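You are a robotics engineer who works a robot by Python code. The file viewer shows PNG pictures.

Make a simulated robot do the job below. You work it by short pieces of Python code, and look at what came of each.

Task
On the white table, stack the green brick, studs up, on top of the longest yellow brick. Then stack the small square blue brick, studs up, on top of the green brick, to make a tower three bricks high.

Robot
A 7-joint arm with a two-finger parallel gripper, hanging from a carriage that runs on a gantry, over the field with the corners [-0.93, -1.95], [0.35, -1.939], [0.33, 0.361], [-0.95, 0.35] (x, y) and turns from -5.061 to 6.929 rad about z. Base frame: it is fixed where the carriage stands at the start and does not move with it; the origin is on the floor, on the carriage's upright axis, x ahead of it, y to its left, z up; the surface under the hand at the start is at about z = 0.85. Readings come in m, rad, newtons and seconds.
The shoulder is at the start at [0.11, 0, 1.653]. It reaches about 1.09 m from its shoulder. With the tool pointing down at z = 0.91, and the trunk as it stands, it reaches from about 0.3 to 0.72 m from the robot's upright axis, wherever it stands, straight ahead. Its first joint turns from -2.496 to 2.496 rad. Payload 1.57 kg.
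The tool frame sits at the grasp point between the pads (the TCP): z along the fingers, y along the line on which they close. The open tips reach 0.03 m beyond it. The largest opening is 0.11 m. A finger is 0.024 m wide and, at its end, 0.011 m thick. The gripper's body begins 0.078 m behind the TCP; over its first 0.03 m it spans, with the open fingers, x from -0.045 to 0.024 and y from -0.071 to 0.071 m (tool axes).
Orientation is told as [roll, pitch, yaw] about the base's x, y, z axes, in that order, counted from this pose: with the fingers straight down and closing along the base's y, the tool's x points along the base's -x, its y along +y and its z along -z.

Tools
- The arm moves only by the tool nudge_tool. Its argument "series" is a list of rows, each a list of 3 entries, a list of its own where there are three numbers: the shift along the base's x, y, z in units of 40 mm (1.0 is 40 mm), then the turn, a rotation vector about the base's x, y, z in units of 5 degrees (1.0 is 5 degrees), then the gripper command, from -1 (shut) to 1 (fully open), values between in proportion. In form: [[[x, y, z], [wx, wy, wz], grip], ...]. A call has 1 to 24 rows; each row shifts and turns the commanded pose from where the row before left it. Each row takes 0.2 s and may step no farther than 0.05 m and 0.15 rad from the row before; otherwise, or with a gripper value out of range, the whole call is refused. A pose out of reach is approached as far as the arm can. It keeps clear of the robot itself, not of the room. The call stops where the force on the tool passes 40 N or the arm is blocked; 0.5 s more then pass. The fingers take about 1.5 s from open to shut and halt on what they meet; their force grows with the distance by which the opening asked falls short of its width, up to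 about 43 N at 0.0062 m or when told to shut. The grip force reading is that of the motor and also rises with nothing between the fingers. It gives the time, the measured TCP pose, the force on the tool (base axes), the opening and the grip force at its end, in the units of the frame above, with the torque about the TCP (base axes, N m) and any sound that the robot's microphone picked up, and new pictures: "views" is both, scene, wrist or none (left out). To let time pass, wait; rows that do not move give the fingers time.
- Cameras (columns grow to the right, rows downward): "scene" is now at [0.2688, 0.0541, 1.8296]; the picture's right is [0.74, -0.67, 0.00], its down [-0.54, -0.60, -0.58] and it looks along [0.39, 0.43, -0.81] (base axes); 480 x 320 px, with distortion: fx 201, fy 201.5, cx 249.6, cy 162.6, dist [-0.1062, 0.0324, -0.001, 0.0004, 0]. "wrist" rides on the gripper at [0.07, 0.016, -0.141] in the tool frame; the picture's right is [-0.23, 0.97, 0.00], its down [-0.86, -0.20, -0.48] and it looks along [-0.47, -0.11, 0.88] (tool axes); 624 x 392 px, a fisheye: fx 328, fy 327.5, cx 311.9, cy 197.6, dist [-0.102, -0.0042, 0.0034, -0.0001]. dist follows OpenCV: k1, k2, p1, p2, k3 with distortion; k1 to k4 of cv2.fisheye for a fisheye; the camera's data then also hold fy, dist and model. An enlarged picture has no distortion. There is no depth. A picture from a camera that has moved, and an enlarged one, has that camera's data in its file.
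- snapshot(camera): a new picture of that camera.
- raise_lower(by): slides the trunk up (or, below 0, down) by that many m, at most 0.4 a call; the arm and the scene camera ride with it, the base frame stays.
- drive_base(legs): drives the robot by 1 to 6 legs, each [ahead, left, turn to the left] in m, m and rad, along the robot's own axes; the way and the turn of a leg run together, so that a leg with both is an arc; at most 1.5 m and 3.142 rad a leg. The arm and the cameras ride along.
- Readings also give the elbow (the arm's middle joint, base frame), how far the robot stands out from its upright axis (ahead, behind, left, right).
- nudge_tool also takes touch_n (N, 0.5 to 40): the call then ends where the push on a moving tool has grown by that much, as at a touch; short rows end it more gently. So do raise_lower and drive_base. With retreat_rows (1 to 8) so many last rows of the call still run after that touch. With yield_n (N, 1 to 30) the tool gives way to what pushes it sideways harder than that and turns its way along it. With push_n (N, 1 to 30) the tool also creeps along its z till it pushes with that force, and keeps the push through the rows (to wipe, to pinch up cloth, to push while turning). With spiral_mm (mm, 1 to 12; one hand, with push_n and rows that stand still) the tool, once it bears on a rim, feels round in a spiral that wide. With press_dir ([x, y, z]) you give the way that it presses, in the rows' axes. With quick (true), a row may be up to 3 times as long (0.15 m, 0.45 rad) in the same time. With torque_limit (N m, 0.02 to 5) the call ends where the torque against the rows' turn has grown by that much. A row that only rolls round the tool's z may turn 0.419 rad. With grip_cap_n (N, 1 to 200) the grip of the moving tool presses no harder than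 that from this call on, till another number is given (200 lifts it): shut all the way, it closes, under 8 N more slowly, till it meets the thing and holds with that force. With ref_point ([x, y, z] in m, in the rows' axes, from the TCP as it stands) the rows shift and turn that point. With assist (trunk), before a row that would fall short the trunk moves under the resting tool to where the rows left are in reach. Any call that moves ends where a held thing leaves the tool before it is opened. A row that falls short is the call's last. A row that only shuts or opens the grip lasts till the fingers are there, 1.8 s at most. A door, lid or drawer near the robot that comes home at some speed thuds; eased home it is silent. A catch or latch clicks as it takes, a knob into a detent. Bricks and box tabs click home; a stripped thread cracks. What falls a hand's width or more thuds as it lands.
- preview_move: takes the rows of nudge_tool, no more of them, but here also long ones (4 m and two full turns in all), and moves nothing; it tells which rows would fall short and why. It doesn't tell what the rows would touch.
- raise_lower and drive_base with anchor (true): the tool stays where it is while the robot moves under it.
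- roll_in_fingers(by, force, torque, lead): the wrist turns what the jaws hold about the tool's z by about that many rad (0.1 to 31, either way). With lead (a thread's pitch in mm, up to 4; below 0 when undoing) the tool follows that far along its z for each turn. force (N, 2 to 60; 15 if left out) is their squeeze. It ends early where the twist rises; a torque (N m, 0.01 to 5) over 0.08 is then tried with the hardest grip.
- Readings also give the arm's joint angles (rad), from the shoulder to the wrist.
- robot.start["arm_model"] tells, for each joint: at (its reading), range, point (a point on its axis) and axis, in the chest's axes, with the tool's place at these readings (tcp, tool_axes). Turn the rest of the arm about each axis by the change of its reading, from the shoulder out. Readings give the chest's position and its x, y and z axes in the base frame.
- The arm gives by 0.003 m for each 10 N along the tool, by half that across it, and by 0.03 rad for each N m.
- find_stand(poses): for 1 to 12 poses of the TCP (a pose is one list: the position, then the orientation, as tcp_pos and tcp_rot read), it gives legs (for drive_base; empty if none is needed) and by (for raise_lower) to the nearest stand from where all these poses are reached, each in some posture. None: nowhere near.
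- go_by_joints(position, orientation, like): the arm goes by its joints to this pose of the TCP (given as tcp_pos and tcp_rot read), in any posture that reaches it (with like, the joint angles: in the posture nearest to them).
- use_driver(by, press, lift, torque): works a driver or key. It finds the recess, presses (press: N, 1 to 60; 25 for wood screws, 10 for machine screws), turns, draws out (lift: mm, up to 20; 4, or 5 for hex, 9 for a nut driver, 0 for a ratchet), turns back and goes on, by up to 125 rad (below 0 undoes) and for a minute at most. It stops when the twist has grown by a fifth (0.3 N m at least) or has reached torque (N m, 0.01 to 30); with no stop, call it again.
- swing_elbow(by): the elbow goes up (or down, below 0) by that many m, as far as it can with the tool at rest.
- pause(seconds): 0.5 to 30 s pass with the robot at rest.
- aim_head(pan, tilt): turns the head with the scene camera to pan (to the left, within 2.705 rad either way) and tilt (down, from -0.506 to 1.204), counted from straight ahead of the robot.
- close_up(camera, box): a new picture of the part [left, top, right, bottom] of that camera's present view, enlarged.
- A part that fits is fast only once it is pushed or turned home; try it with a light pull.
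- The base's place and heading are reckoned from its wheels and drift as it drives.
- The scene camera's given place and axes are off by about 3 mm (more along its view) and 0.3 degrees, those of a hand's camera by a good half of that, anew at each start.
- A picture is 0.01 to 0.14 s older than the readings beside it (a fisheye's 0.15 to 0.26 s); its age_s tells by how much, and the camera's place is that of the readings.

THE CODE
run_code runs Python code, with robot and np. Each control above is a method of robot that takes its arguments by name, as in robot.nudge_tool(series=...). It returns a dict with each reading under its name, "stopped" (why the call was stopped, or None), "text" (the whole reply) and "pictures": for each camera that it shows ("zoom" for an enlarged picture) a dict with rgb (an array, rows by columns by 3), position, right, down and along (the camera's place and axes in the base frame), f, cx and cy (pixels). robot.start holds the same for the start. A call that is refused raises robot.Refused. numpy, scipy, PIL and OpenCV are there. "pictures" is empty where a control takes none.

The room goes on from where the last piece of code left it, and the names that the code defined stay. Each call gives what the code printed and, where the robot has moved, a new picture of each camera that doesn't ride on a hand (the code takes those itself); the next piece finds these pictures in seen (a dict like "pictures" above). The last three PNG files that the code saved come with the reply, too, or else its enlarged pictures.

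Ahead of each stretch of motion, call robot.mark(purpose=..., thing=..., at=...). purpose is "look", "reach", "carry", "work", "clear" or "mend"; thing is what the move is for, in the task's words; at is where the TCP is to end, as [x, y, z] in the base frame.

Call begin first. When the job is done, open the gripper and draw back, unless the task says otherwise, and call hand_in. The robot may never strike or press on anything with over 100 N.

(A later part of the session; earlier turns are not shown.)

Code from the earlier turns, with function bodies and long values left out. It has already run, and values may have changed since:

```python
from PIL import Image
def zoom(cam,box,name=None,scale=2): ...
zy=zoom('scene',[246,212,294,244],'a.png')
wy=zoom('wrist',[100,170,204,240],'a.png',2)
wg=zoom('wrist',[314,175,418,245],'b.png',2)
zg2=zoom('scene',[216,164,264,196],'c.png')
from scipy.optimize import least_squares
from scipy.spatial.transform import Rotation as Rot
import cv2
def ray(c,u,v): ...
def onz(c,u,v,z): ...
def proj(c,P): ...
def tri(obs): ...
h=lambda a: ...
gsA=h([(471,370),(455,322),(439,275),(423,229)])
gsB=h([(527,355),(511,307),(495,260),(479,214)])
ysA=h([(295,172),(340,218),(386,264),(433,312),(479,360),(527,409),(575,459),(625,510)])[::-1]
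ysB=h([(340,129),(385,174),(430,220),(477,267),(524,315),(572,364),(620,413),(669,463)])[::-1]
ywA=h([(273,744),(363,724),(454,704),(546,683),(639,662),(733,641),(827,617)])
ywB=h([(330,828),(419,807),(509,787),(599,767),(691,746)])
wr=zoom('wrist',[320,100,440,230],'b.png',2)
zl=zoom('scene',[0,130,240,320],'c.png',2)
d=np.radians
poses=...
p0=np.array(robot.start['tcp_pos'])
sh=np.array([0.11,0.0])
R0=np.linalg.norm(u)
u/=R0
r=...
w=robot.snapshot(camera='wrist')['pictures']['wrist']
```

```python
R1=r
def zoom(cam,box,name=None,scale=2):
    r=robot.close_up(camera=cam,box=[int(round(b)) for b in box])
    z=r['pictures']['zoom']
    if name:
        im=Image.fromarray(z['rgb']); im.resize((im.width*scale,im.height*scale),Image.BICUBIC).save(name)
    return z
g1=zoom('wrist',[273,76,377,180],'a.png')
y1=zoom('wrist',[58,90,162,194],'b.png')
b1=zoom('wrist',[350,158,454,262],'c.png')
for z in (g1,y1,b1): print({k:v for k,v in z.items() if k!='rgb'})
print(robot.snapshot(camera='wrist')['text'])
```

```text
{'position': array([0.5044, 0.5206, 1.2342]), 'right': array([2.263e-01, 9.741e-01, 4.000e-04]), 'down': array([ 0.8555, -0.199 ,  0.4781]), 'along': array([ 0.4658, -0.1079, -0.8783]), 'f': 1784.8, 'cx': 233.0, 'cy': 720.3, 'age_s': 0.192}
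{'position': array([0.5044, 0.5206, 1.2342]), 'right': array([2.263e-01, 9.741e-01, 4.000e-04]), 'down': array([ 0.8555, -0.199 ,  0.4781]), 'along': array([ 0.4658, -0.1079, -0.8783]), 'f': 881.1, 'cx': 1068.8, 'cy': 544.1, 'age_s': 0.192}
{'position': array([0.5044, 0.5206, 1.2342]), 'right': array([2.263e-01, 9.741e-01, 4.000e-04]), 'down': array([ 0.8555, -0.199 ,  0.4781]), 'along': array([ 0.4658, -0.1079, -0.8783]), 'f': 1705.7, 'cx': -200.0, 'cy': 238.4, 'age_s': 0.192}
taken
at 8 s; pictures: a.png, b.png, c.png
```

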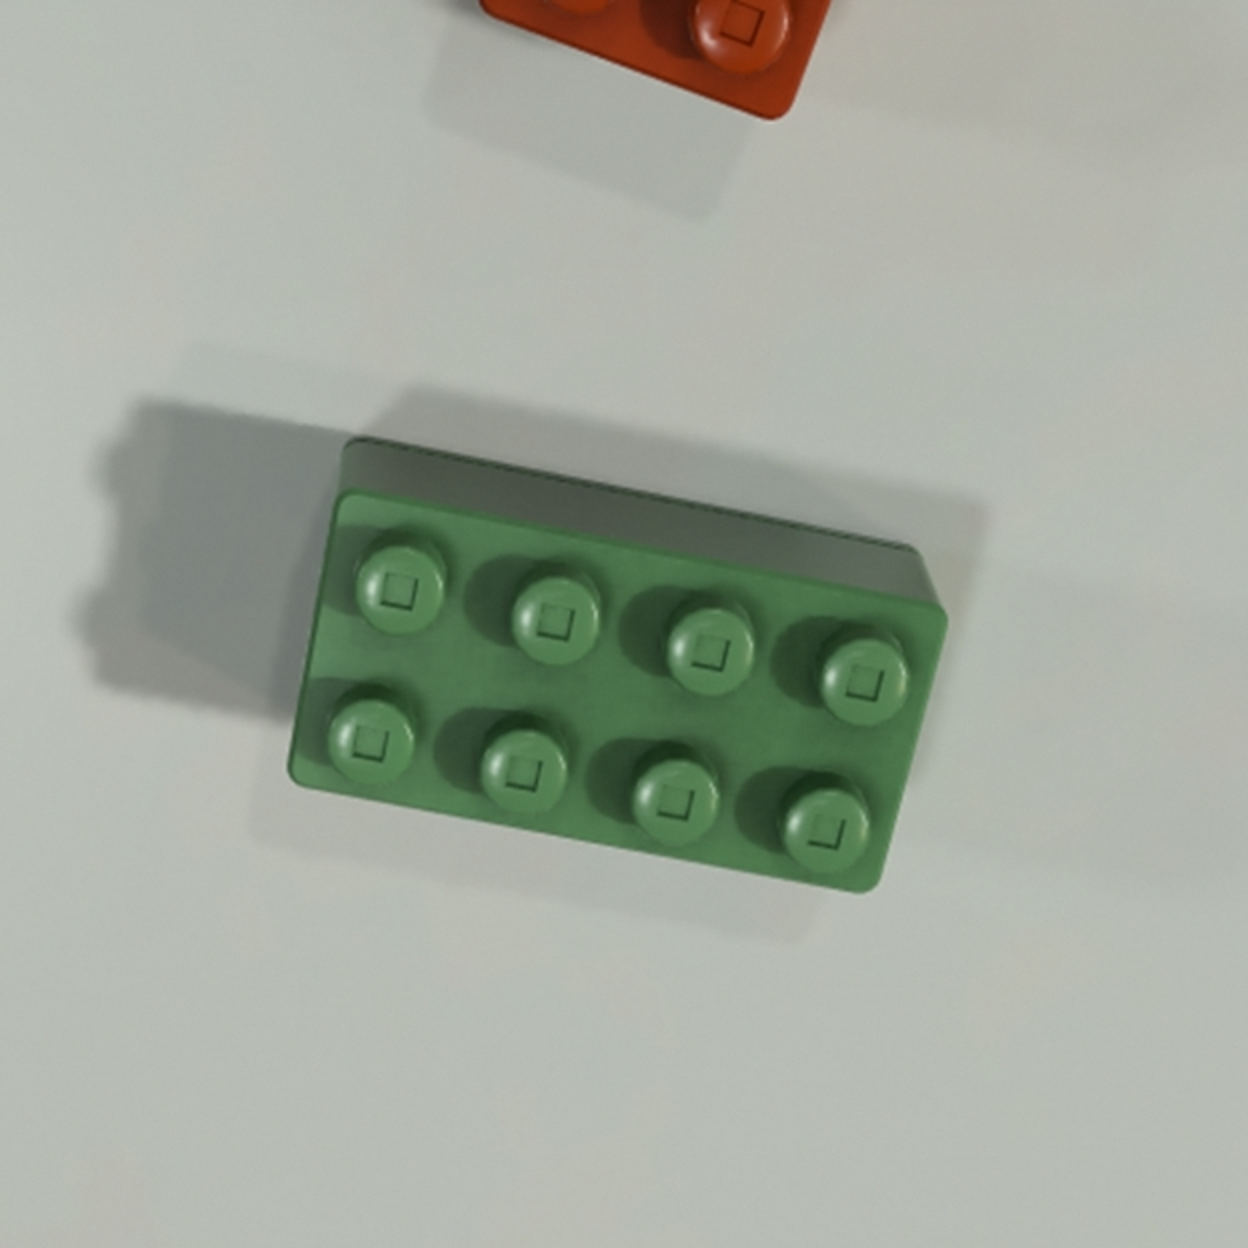

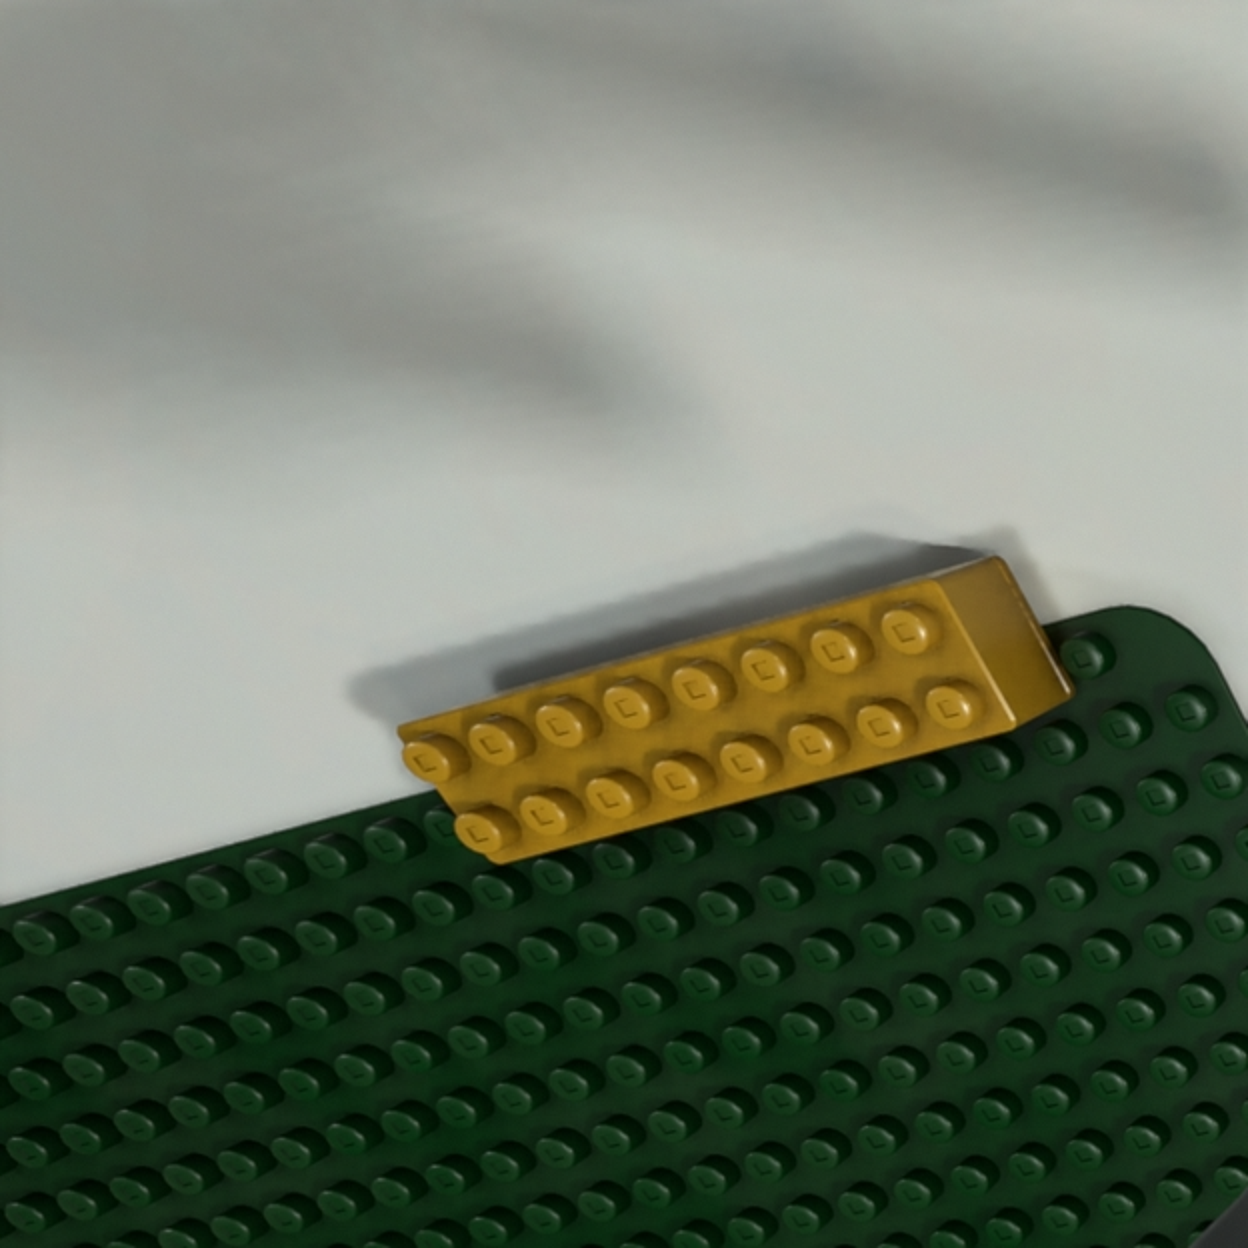

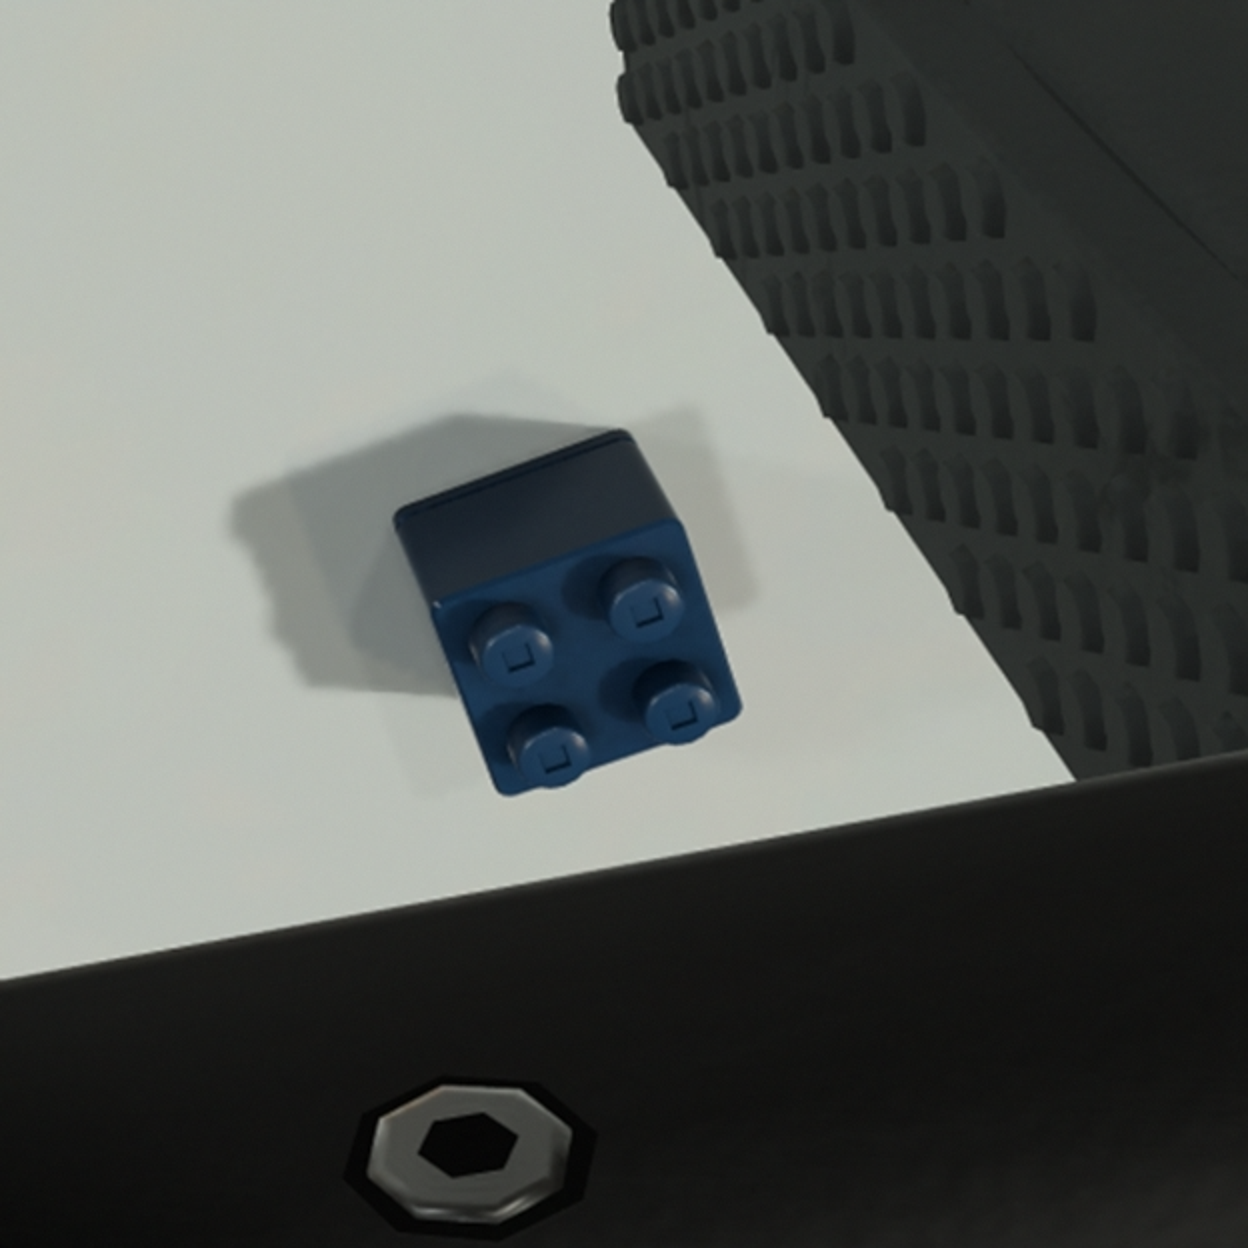

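```python
PITCH=0.016
def grid(n,p=None):
    p=p or PITCH
    # local: x across (rows: -x first), y along
    return np.array([[(i-0.5)*p,(j-(n-1)/2)*p,0] for i in range(2) for j in range(n)])
def Rz(a): return Rot.from_euler('z',a).as_matrix()
def fit_level(c,uv,M,x0):
    f=lambda x:(proj(c,M@Rz(x[3]).T+x[:3])-uv).ravel()
    s=least_squares(f,x0,x_scale=[1e-3]*3+[1e-2]); 
    return s.x,np.sqrt(np.mean(s.fun**2))
def show(n,res): print(n,res[0][:3].round(4),'yaw %.2f'%np.degrees(res[0][3]),'rms %.2f'%res[1])
g1uv=h([(400,591),(555,622),(710,652),(864,682),(370,743),(523,773),(675,802),(826,832)])
show('g1',fit_level(g1,g1uv,grid(4),[0.6,0.5,0.888,-0.4]))
g0uv=h([(425,603),(565,628),(703,653),(842,678),(390,723),(527,748),(663,771),(798,794)])
show('g0',fit_level(wg,g0uv,grid(4),[0.6,0.5,0.888,-0.4]))
show('gs',fit_level(zg2,np.r_[gsA,gsB],grid(4),[0.6,0.5,0.888,-0.4]))
y1uv=h([(425,762),(492,744),(559,726),(627,707),(695,689),(764,670),(834,651),(904,631),(477,833),(543,816),(609,798),(676,780),(743,763),(811,745),(880,726),(949,707)])
show('y1',fit_level(y1,y1uv,grid(8),[0.54,0.2,0.888,0]))
show('ys',fit_level(zy,np.r_[ysA,ysB],grid(8),[0.54,0.2,0.888,0]))
show('y0',fit_level(wy,np.r_[ywA,ywB],grid(8)[[0,1,2,3,4,5,6,8,9,10,11,12]],[0.54,0.2,0.888,0]))
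b1uv=h([(517,656),(646,610),(553,758),(681,713)])
show('b1',fit_level(b1,b1uv,grid(2),[0.74,0.59,0.888,0.18]))
```

```text
g1 [0.6138 0.511  0.8793] yaw -24.35 rms 0.20
g0 [0.613  0.5124 0.8822] yaw -24.65 rms 0.25
gs [0.6136 0.5186 0.8776] yaw -24.30 rms 0.16
y1 [0.5435 0.204  0.88  ] yaw 0.93 rms 0.17
ys [0.5421 0.2113 0.8813] yaw 0.69 rms 0.23
y0 [0.5421 0.2064 0.883 ] yaw 0.83 rms 0.29
b1 [0.7459 0.5889 0.8831] yaw 10.54 rms 0.16
at 8 s; pictures: none, as the robot has not moved
```

```python
cur=R1
def Rof(rot): return Rot.from_euler('xyz',rot)
def gcmd(wd): return float(np.clip(2*wd/0.11-1,-1,1))
def prof(n):
    if n<=2: return np.ones(n)/n
    v=np.minimum(1,np.minimum(np.arange(1,n+1),np.arange(n,0,-1))/2.5); return v/v.sum()
def rows_to(pos,rot,grip,n=None,frm=None,vmax=0.03,wmax=0.13):
    p,rr=(cur['tcp_pos'],cur['tcp_rot']) if frm is None else frm
    dp=np.array(pos)-np.array(p); dw=(Rof(rot)*Rof(rr).inv()).as_rotvec()
    if n is None:
        n=2
        while prof(n).max()*np.linalg.norm(dp)>vmax or prof(n).max()*np.linalg.norm(dw)>wmax: n+=1
    return [[(dp*s/0.04).tolist(),(dw*s/np.radians(5)).tolist(),grip] for s in prof(n)]
def brief(r):
    for l in r['text'].split('\n'):
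        if not l.startswith(('elbow','trunk','robot x','stands','chest','head')): print(l)
def run(rows,**k):
    global cur
    r=robot.nudge_tool(series=rows,**k); cur=r; brief(r); return r
def fish(c,P):
    P=np.atleast_2d(P)-c['position']
    x=P@c['right'];y=P@c['down'];z=P@c['along']
    rr=np.hypot(x,y);th=np.arctan2(rr,z);k=c['dist']
    td=th*(1+k[0]*th**2+k[1]*th**4+k[2]*th**6+k[3]*th**8)
    return np.c_[c['cx']+c['f']*td*x/rr,c['cy']+c['fy']*td*y/rr]
def zoom_at(P,size,name=None):
    w=robot.snapshot(camera='wrist')['pictures']['wrist']
    u,v=fish(w,P)[0]
    u=np.clip(u,size/2,624-size/2);v=np.clip(v,size/2,392-size/2)
    return zoom('wrist',[u-size/2,v-size/2,u+size/2,v+size/2],name)
def snap(name):
    w=robot.snapshot(camera='wrist')['pictures']['wrist']
    Image.fromarray(w['rgb']).resize((1248,784),Image.BICUBIC).save(name); return w
tgt=[0.612,0.512,0.945];rot=[0,0,d(65.6)]
rows=rows_to(tgt,rot,gcmd(0.056))
pv=robot.preview_move(series=rows);print(len(rows),pv['text'])
if pv['text'].startswith('every'):
    robot.mark(purpose='reach',thing='green brick',at=tgt)
    R2=run(rows)
    w2=snap('a.png')
    g2=zoom_at([0.612,0.512,0.88],150,'b.png')
    print({k:v for k,v in g2.items() if k!='rgb'})
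```

```text
11 every row is in reach
clock: 10.9
tcp_pos: [0.6125, 0.5134, 0.9463]
tcp_rot: [0.002, 0.0, 1.149]
force: [-0.9, 0.3, -0.3]
ft_torque: [-0.02, 0.0, 0.0]
grip_width: 0.056
grip_force: 0.0
joint angles: [-0.021, 0.033, -0.508, 0.436, -1.037, -0.586, -1.276]
joints allow a turn about the tool's z of: [4.189, -1.92]
{'position': array([0.5696, 0.4556, 1.0871]), 'right': array([-0.7943,  0.6076,  0.0025]), 'down': array([0.5344, 0.6966, 0.4786]), 'along': array([ 0.289 ,  0.3814, -0.8781]), 'f': 1233.3, 'cx': 311.6, 'cy': 546.3, 'age_s': 0.203}
at 11 s; pictures: scene, a.png, b.png
```

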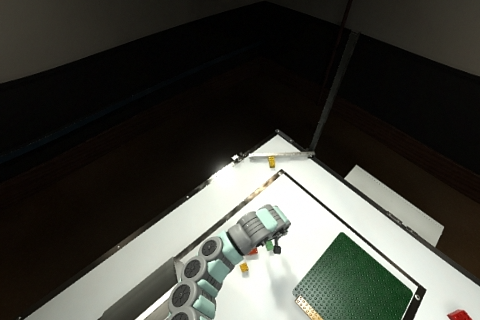

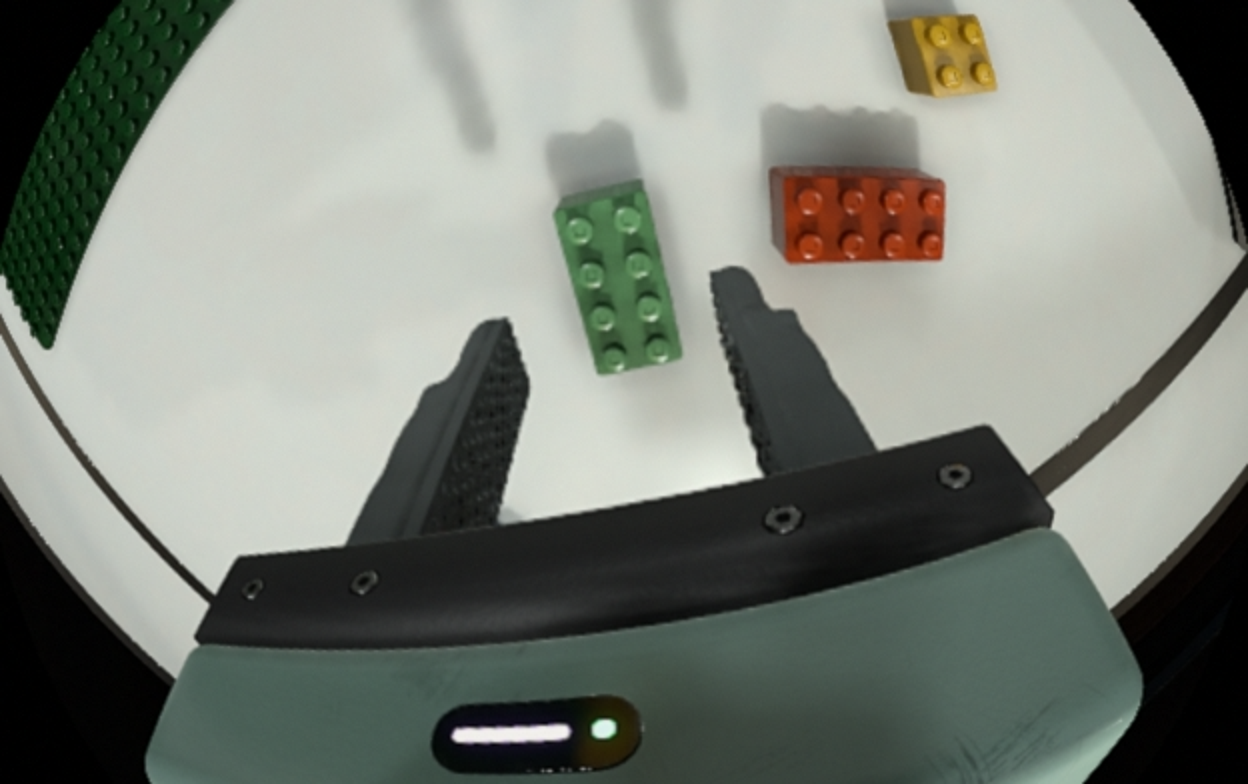

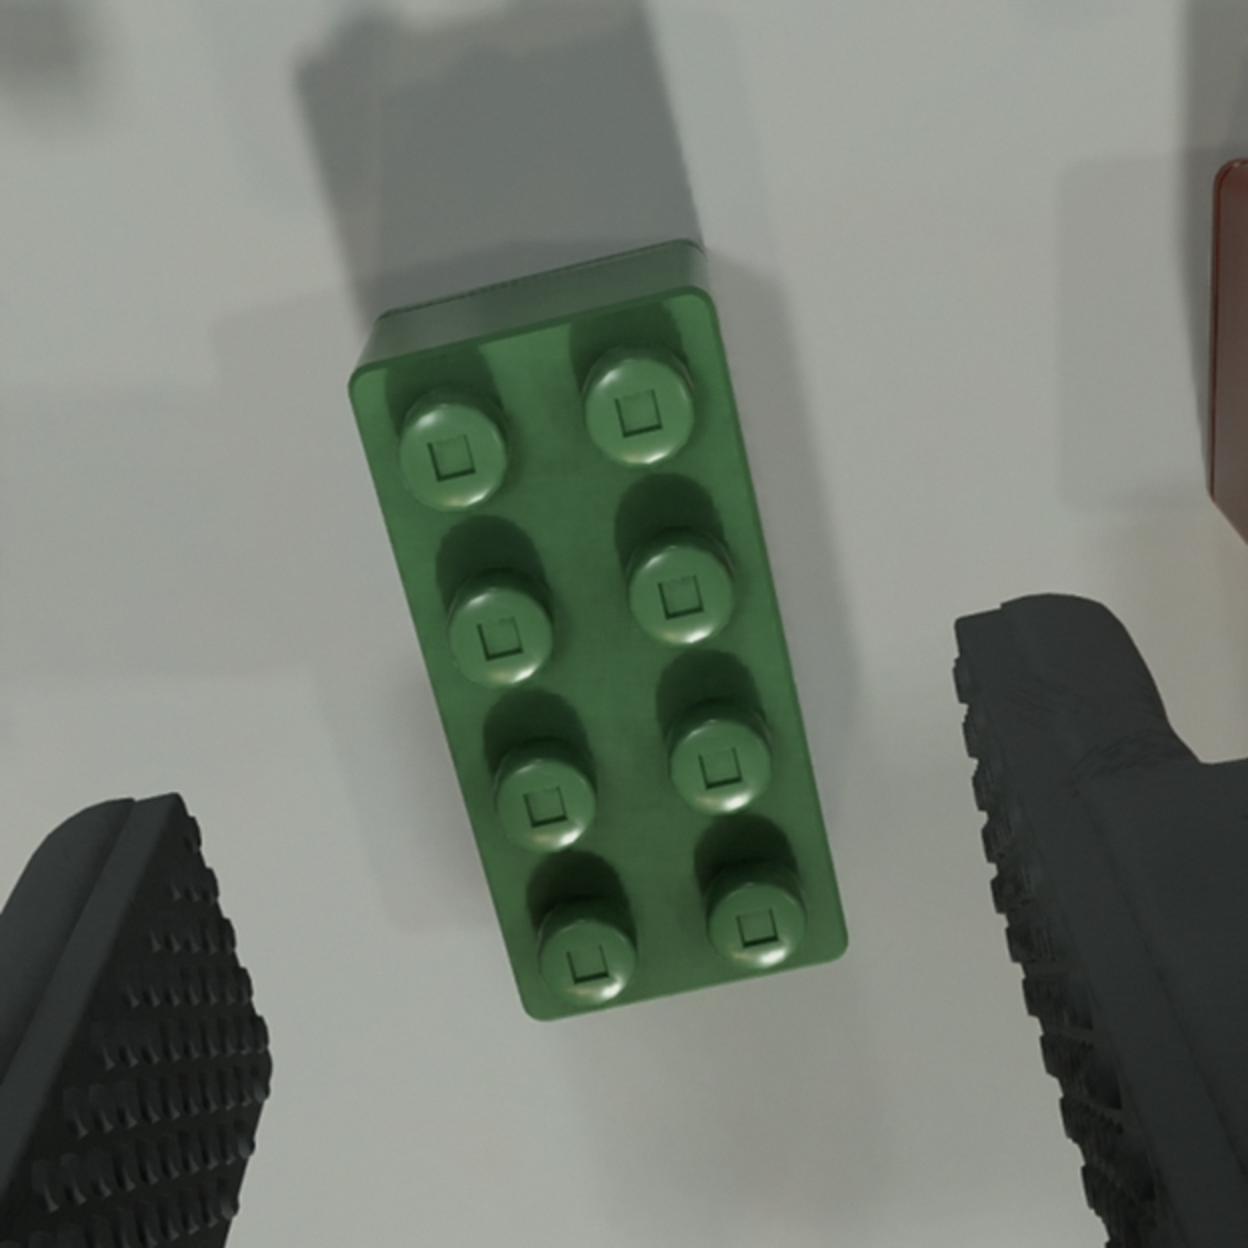

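```python
g2uv=h([(639,412),(681,597),(720,768),(757,928),(451,458),(500,638),(546,806),(588,963)])
for p in (0.016,0.0159,0.0158):
    show('g2 %g'%p,fit_level(g2,g2uv,grid(4,p),[0.6,0.5,0.888,-0.4]))
    show('  g1',fit_level(g1,g1uv,grid(4,p),[0.6,0.5,0.888,-0.4]))
T0=np.diag([-1.,1,-1])
def toolR(r): return Rof(r['tcp_rot']).as_matrix()@T0
def cam_in_tool(c,r):
    Rt=toolR(r); return Rt.T@(c['position']-np.array(r['tcp_pos'])), Rt.T@np.c_[c['right'],c['down'],c['along']]
CT=[cam_in_tool(c,r) for c,r in ((wg,robot.start),(g1,R1),(g2,R2))]
for a,b in CT: print(a.round(4),b.T.round(4).tolist())
cp=np.mean([a for a,b in CT],0); cR=Rot.from_matrix([b for a,b in CT]).mean().as_matrix()
def tcam(c):
    o=dict(c);o.update(position=cp,right=cR[:,0],down=cR[:,1],along=cR[:,2]);return o
for nm,c,uv in (('L',g2,(180,795)),('R',g2,(957,620)),('Lfar',g2,(268,1040)),('R110',wr,(792,307))):
    print(nm,onz(tcam(c),*h(uv),0.03).round(4))
# brick height: near bottom edge and top edges
def overlay(c,polys,name,scale=2):
    im=cv2.resize(c['rgb'],None,fx=scale,fy=scale,interpolation=cv2.INTER_CUBIC).copy()
    for P,col in polys:
        q=(proj(c,P)+0.5)*scale-0.5
        cv2.polylines(im,[np.round(q*16).astype(np.int32)],False,col,1,cv2.LINE_AA,4)
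    Image.fromarray(im).save(name)
HS=0.0045;HB=0.0192
def brick_polys(n,t,Rm,col=(255,0,0),p=None):
    p=p or PITCH
    a=p-0.0001;b=n*p/2-0.0001;out=[]
    sq=np.array([[-a,-b],[a,-b],[a,b],[-a,b],[-a,-b]])
    for z in (-HS,-HS-HB): out.append(np.c_[sq,np.full(5,z)])
    for q in sq[:4]: out.append(np.array([[*q,-HS],[*q,-HS-HB]]))
    th=np.linspace(0,2*np.pi,40)
    for s in grid(n,p): out.append(s+0.0047*np.c_[np.cos(th),np.sin(th),0*th])
    return [(o@Rm.T+t,col) for o in out]
x,_=fit_level(g2,g2uv,grid(4),[0.6,0.5,0.888,-0.4]);G2=x
overlay(g2,brick_polys(4,x[:3],Rz(x[3])),'a.png')
x,_=fit_level(wg,g0uv,grid(4),[0.6,0.5,0.888,-0.4])
overlay(wg,brick_polys(4,x[:3],Rz(x[3])),'b.png')
```

```text
g2 0.016 [0.6146 0.5136 0.8813] yaw -24.15 rms 0.24
  g1 [0.6138 0.511  0.8793] yaw -24.35 rms 0.20
g2 0.0159 [0.6143 0.5132 0.8826] yaw -24.15 rms 0.24
  g1 [0.6131 0.511  0.8815] yaw -24.35 rms 0.20
g2 0.0158 [0.614  0.5128 0.8839] yaw -24.15 rms 0.24
  g1 [0.6124 0.5111 0.8838] yaw -24.35 rms 0.20
[ 0.0697  0.0177 -0.141 ] [[-0.2264, 0.9741, 0.0017], [-0.8557, -0.1979, -0.4783], [-0.4655, -0.1097, 0.8782]]
[ 0.0689  0.0147 -0.1394] [[-0.2244, 0.9746, -0.0006], [-0.8554, -0.1973, -0.479], [-0.4669, -0.107, 0.8778]]
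[ 0.0703  0.0158 -0.1408] [[-0.2292, 0.9734, -0.0006], [-0.8543, -0.2014, -0.479], [-0.4663, -0.1093, 0.8779]]
L [ 0.011  -0.0313  0.03  ]
R [0.0112 0.0268 0.03  ]
Lfar [-0.01   -0.0309  0.03  ]
R110 [0.0112 0.054  0.03  ]
at 11 s; pictures: a.png, b.png
```

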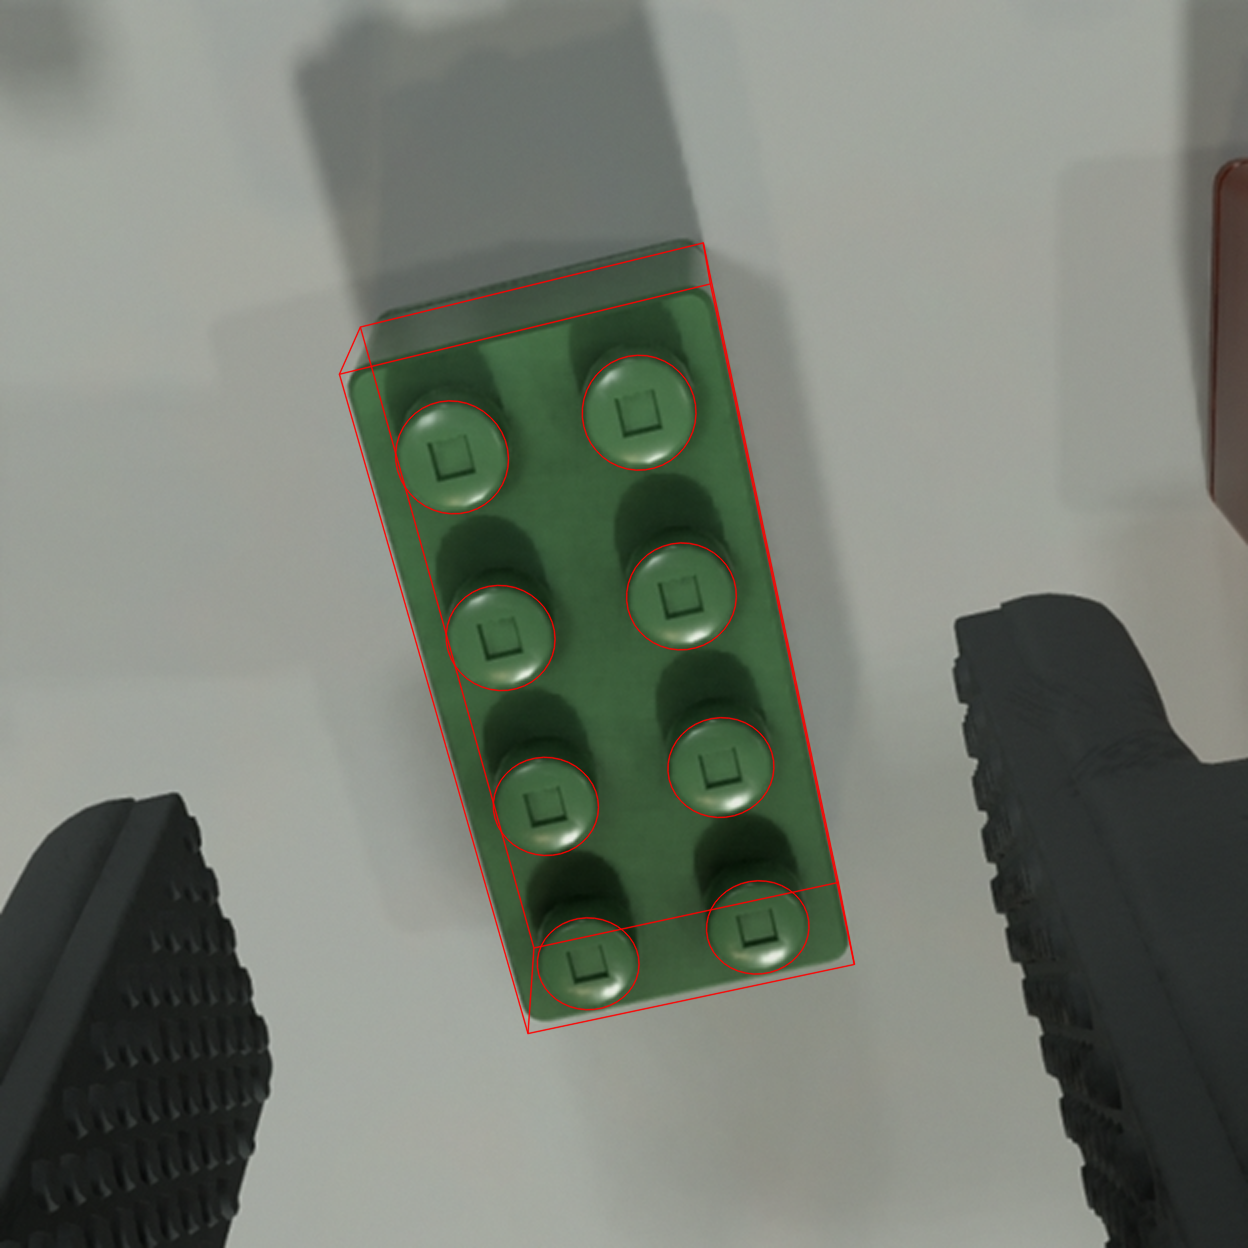

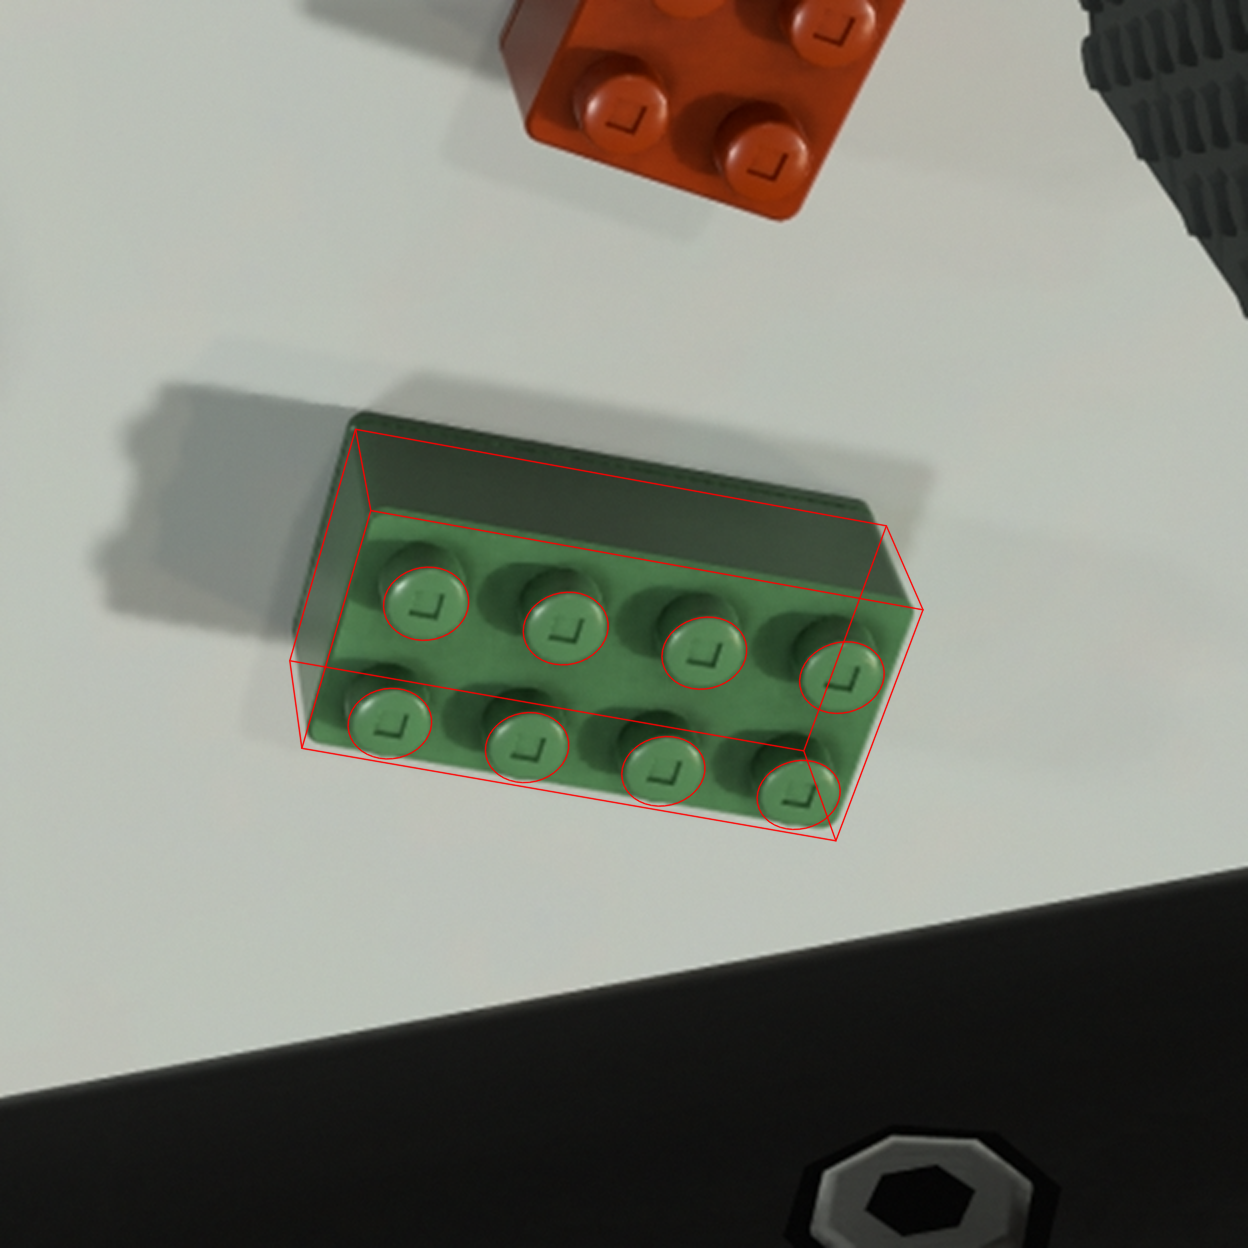

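```python
from scipy.ndimage import map_coordinates, gaussian_filter
def edge_pts(c,A,B,rng=8,n=15,t0=0.12,t1=0.88):
    im=gaussian_filter(c['rgb'].astype(float),(0.7,0.7,0))
    a,b=proj(c,np.array([A,B]));t=(b-a)/np.linalg.norm(b-a);nv=np.array([-t[1],t[0]])
    out=[];s=np.arange(-rng,rng+.01,0.25)
    for k in np.linspace(t0,t1,n):
        q=a+(b-a)*k
        pr=0
        for o in (-1,0,1):
            pts=q+o*t+s[:,None]*nv
            pr=pr+np.stack([map_coordinates(im[...,ch],[pts[:,1],pts[:,0]],order=3,mode='nearest') for ch in range(3)],1)
        g=np.linalg.norm(np.gradient(pr,axis=0),axis=1);i=np.argmax(g)
        out.append(q+s[i]*nv)
    return np.array(out)
def line_res(c,A,B,pts):
    a,b=proj(c,np.array([A,B]));t=(b-a)/np.linalg.norm(b-a);nv=np.array([-t[1],t[0]])
    return (pts-a)@nv
def edge_local(e,a,b,hs,hb):
    z=-hs if e[0]=='t' else -hs-hb
    sg=1 if e[1]=='+' else -1
    if e[2]=='x': return np.array([[sg*a,-b,z],[sg*a,b,z]])
    return np.array([[-a,sg*b,z],[a,sg*b,z]])
PITCH=0.0159
views=[(wg,g0uv,['b-x','b-y','t+x','t+y','t-x']),(g1,g1uv,['b-x','t+x','t+y','t-x','t-y']),(g2,g2uv,['b-y','t+x','t-x','t+y']),(zg2,np.r_[gsA,gsB],['b-y','t+x','t+y'])]
E=[];X0=[]
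for c,uv,es in views:
    x,_=fit_level(c,uv,grid(4),[0.6,0.5,0.888,-0.4]);X0+=list(x)
    E.append([edge_pts(c,*(edge_local(e,0.0156,0.0315,0.006,0.023)@Rz(x[3]).T+x[:3]),rng=4,n=9) for e in es])
def f(X):
    r=[]
    for i,(c,uv,es) in enumerate(views):
        x=X[4+4*i:8+4*i]
        r.append((proj(c,grid(4)@Rz(x[3]).T+x[:3])-uv).ravel()*(1 if i<3 else 0.3))
        for e,pts in zip(es,E[i]): r.append(line_res(c,*(edge_local(e,*X[:4])@Rz(x[3]).T+x[:3]),pts))
    return np.concatenate(r)
s=least_squares(f,[0.0156,0.0315,0.006,0.023]+X0,loss='soft_l1',f_scale=0.4,x_scale=1e-3)
print(s.x[:4]*1000,np.sqrt(np.mean(s.fun**2)));print(s.x[4:].reshape(-1,4).round(4))
HS,HB=s.x[2:4]
x=s.x[4:8];overlay(wg,brick_polys(4,x[:3],Rz(x[3])),'a.png')
x,_=fit_level(y1,y1uv,grid(8),[0.54,0.2,0.888,0]);print(x);overlay(y1,brick_polys(8,x[:3],Rz(x[3])),'b.png')
```

```text
[15.78482443 31.65408334  6.05920328 22.86759965] 0.7326462911777933
[[ 0.612   0.5123  0.8837 -0.427 ]
 [ 0.6129  0.511   0.8822 -0.4242]
 [ 0.6143  0.5132  0.8825 -0.4214]
 [ 0.611   0.515   0.8854 -0.4264]]
[0.54322377 0.20601552 0.88220705 0.01618335]
at 11 s; pictures: a.png, b.png
```

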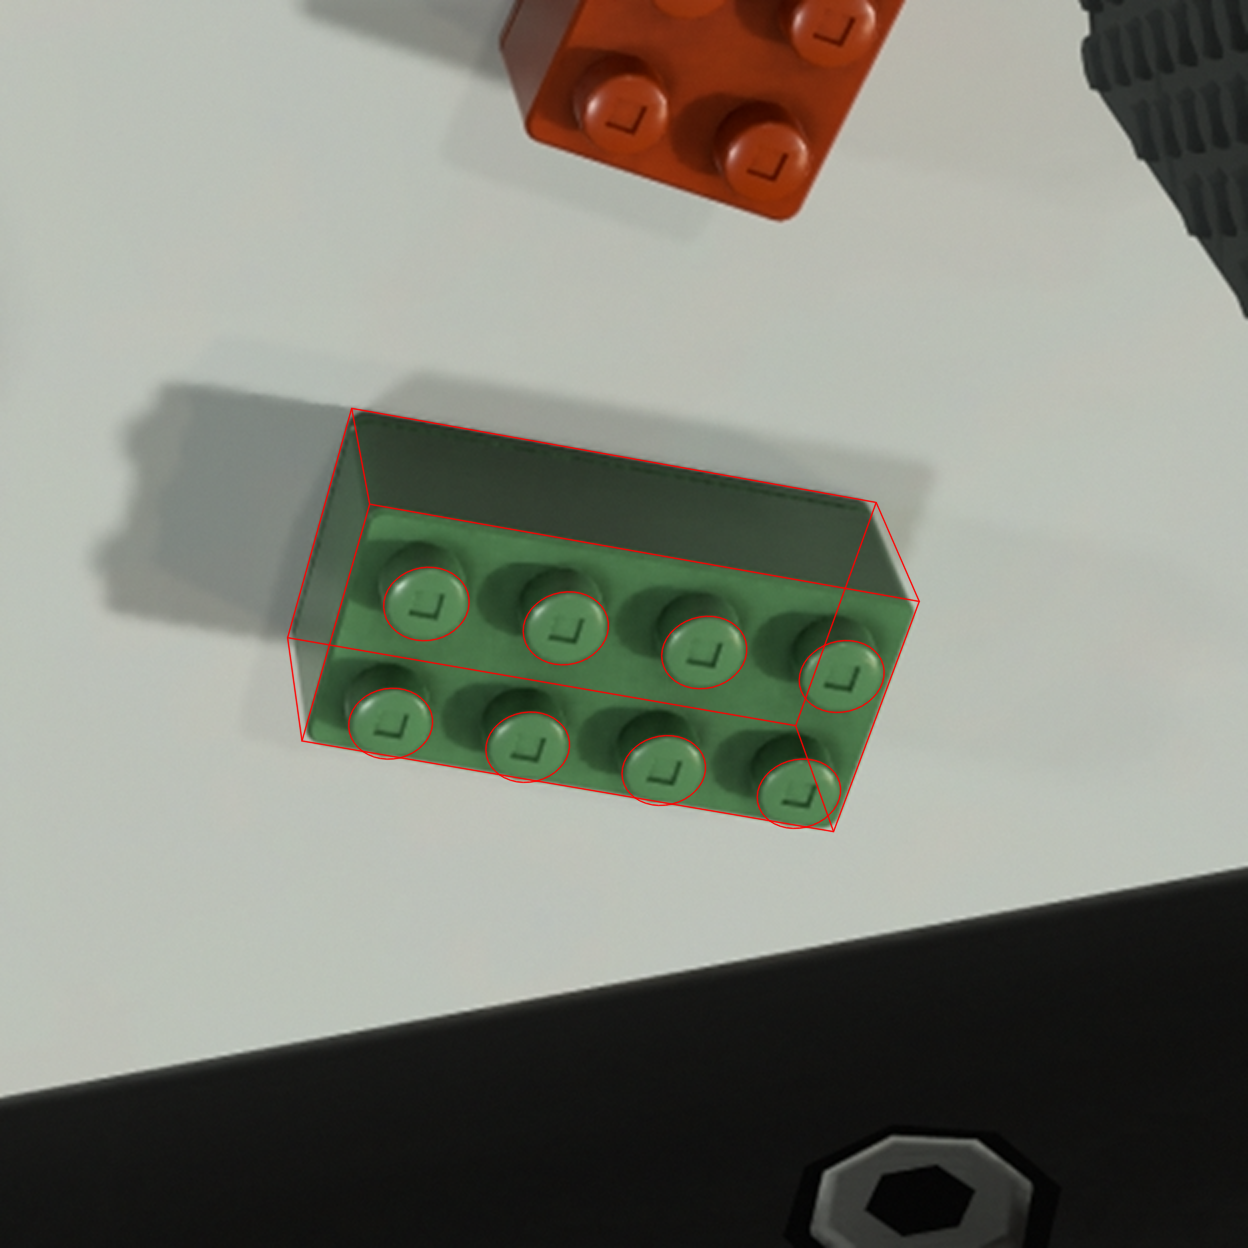

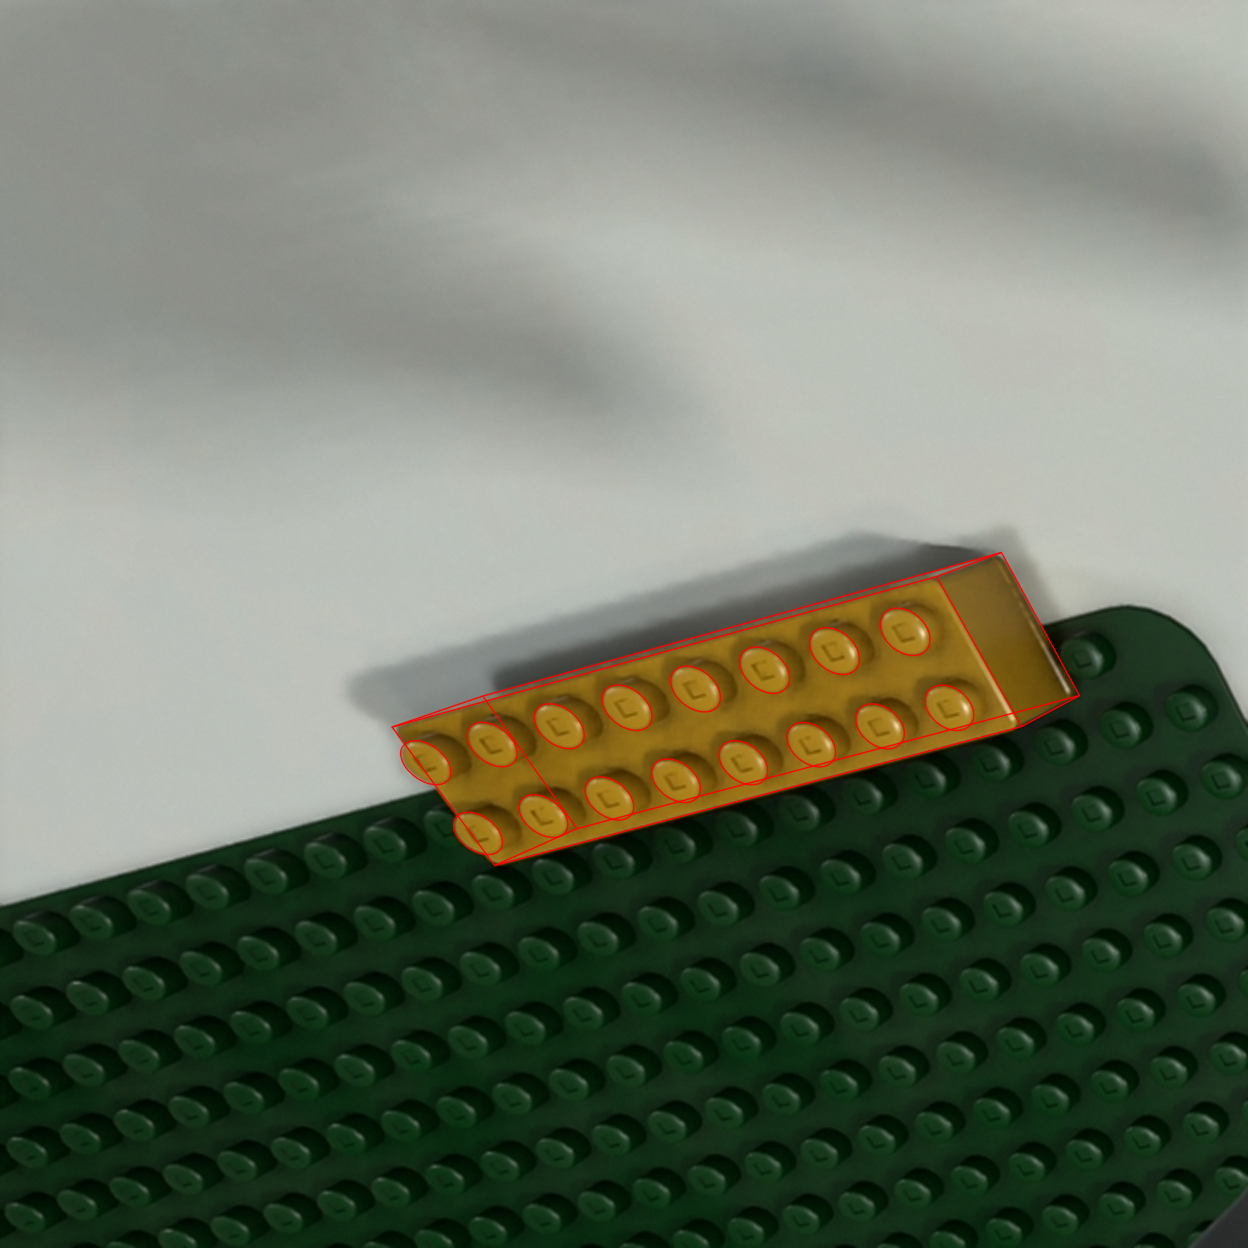

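```python
tgt=[0.6125,0.5144,0.889];rot=[0,0,d(65.85)]
rows=rows_to(tgt,rot,gcmd(0.056),n=6)
print(robot.preview_move(series=rows)['text'])
robot.mark(purpose='reach',thing='green brick',at=tgt)
Z=[0,0,0]
R3=run(rows+[[Z,Z,-1]])
w3=snap('a.png')
g3=zoom_at([0.614,0.513,0.88],170,'b.png')
```

```text
every row is in reach
clock: 13.6
tcp_pos: [0.6123, 0.5142, 0.8874]
tcp_rot: [-0.001, 0.001, 1.145]
force: [0.5, 0.0, 0.1]
ft_torque: [-0.02, 0.01, 0.01]
grip_width: 0.031
grip_force: 42.9
joint angles: [0.103, 0.021, -0.469, 0.377, -0.937, -0.532, -1.199]
joints allow a turn about the tool's z of: [4.189, -2.618]
at 14 s; pictures: scene, a.png, b.png
```

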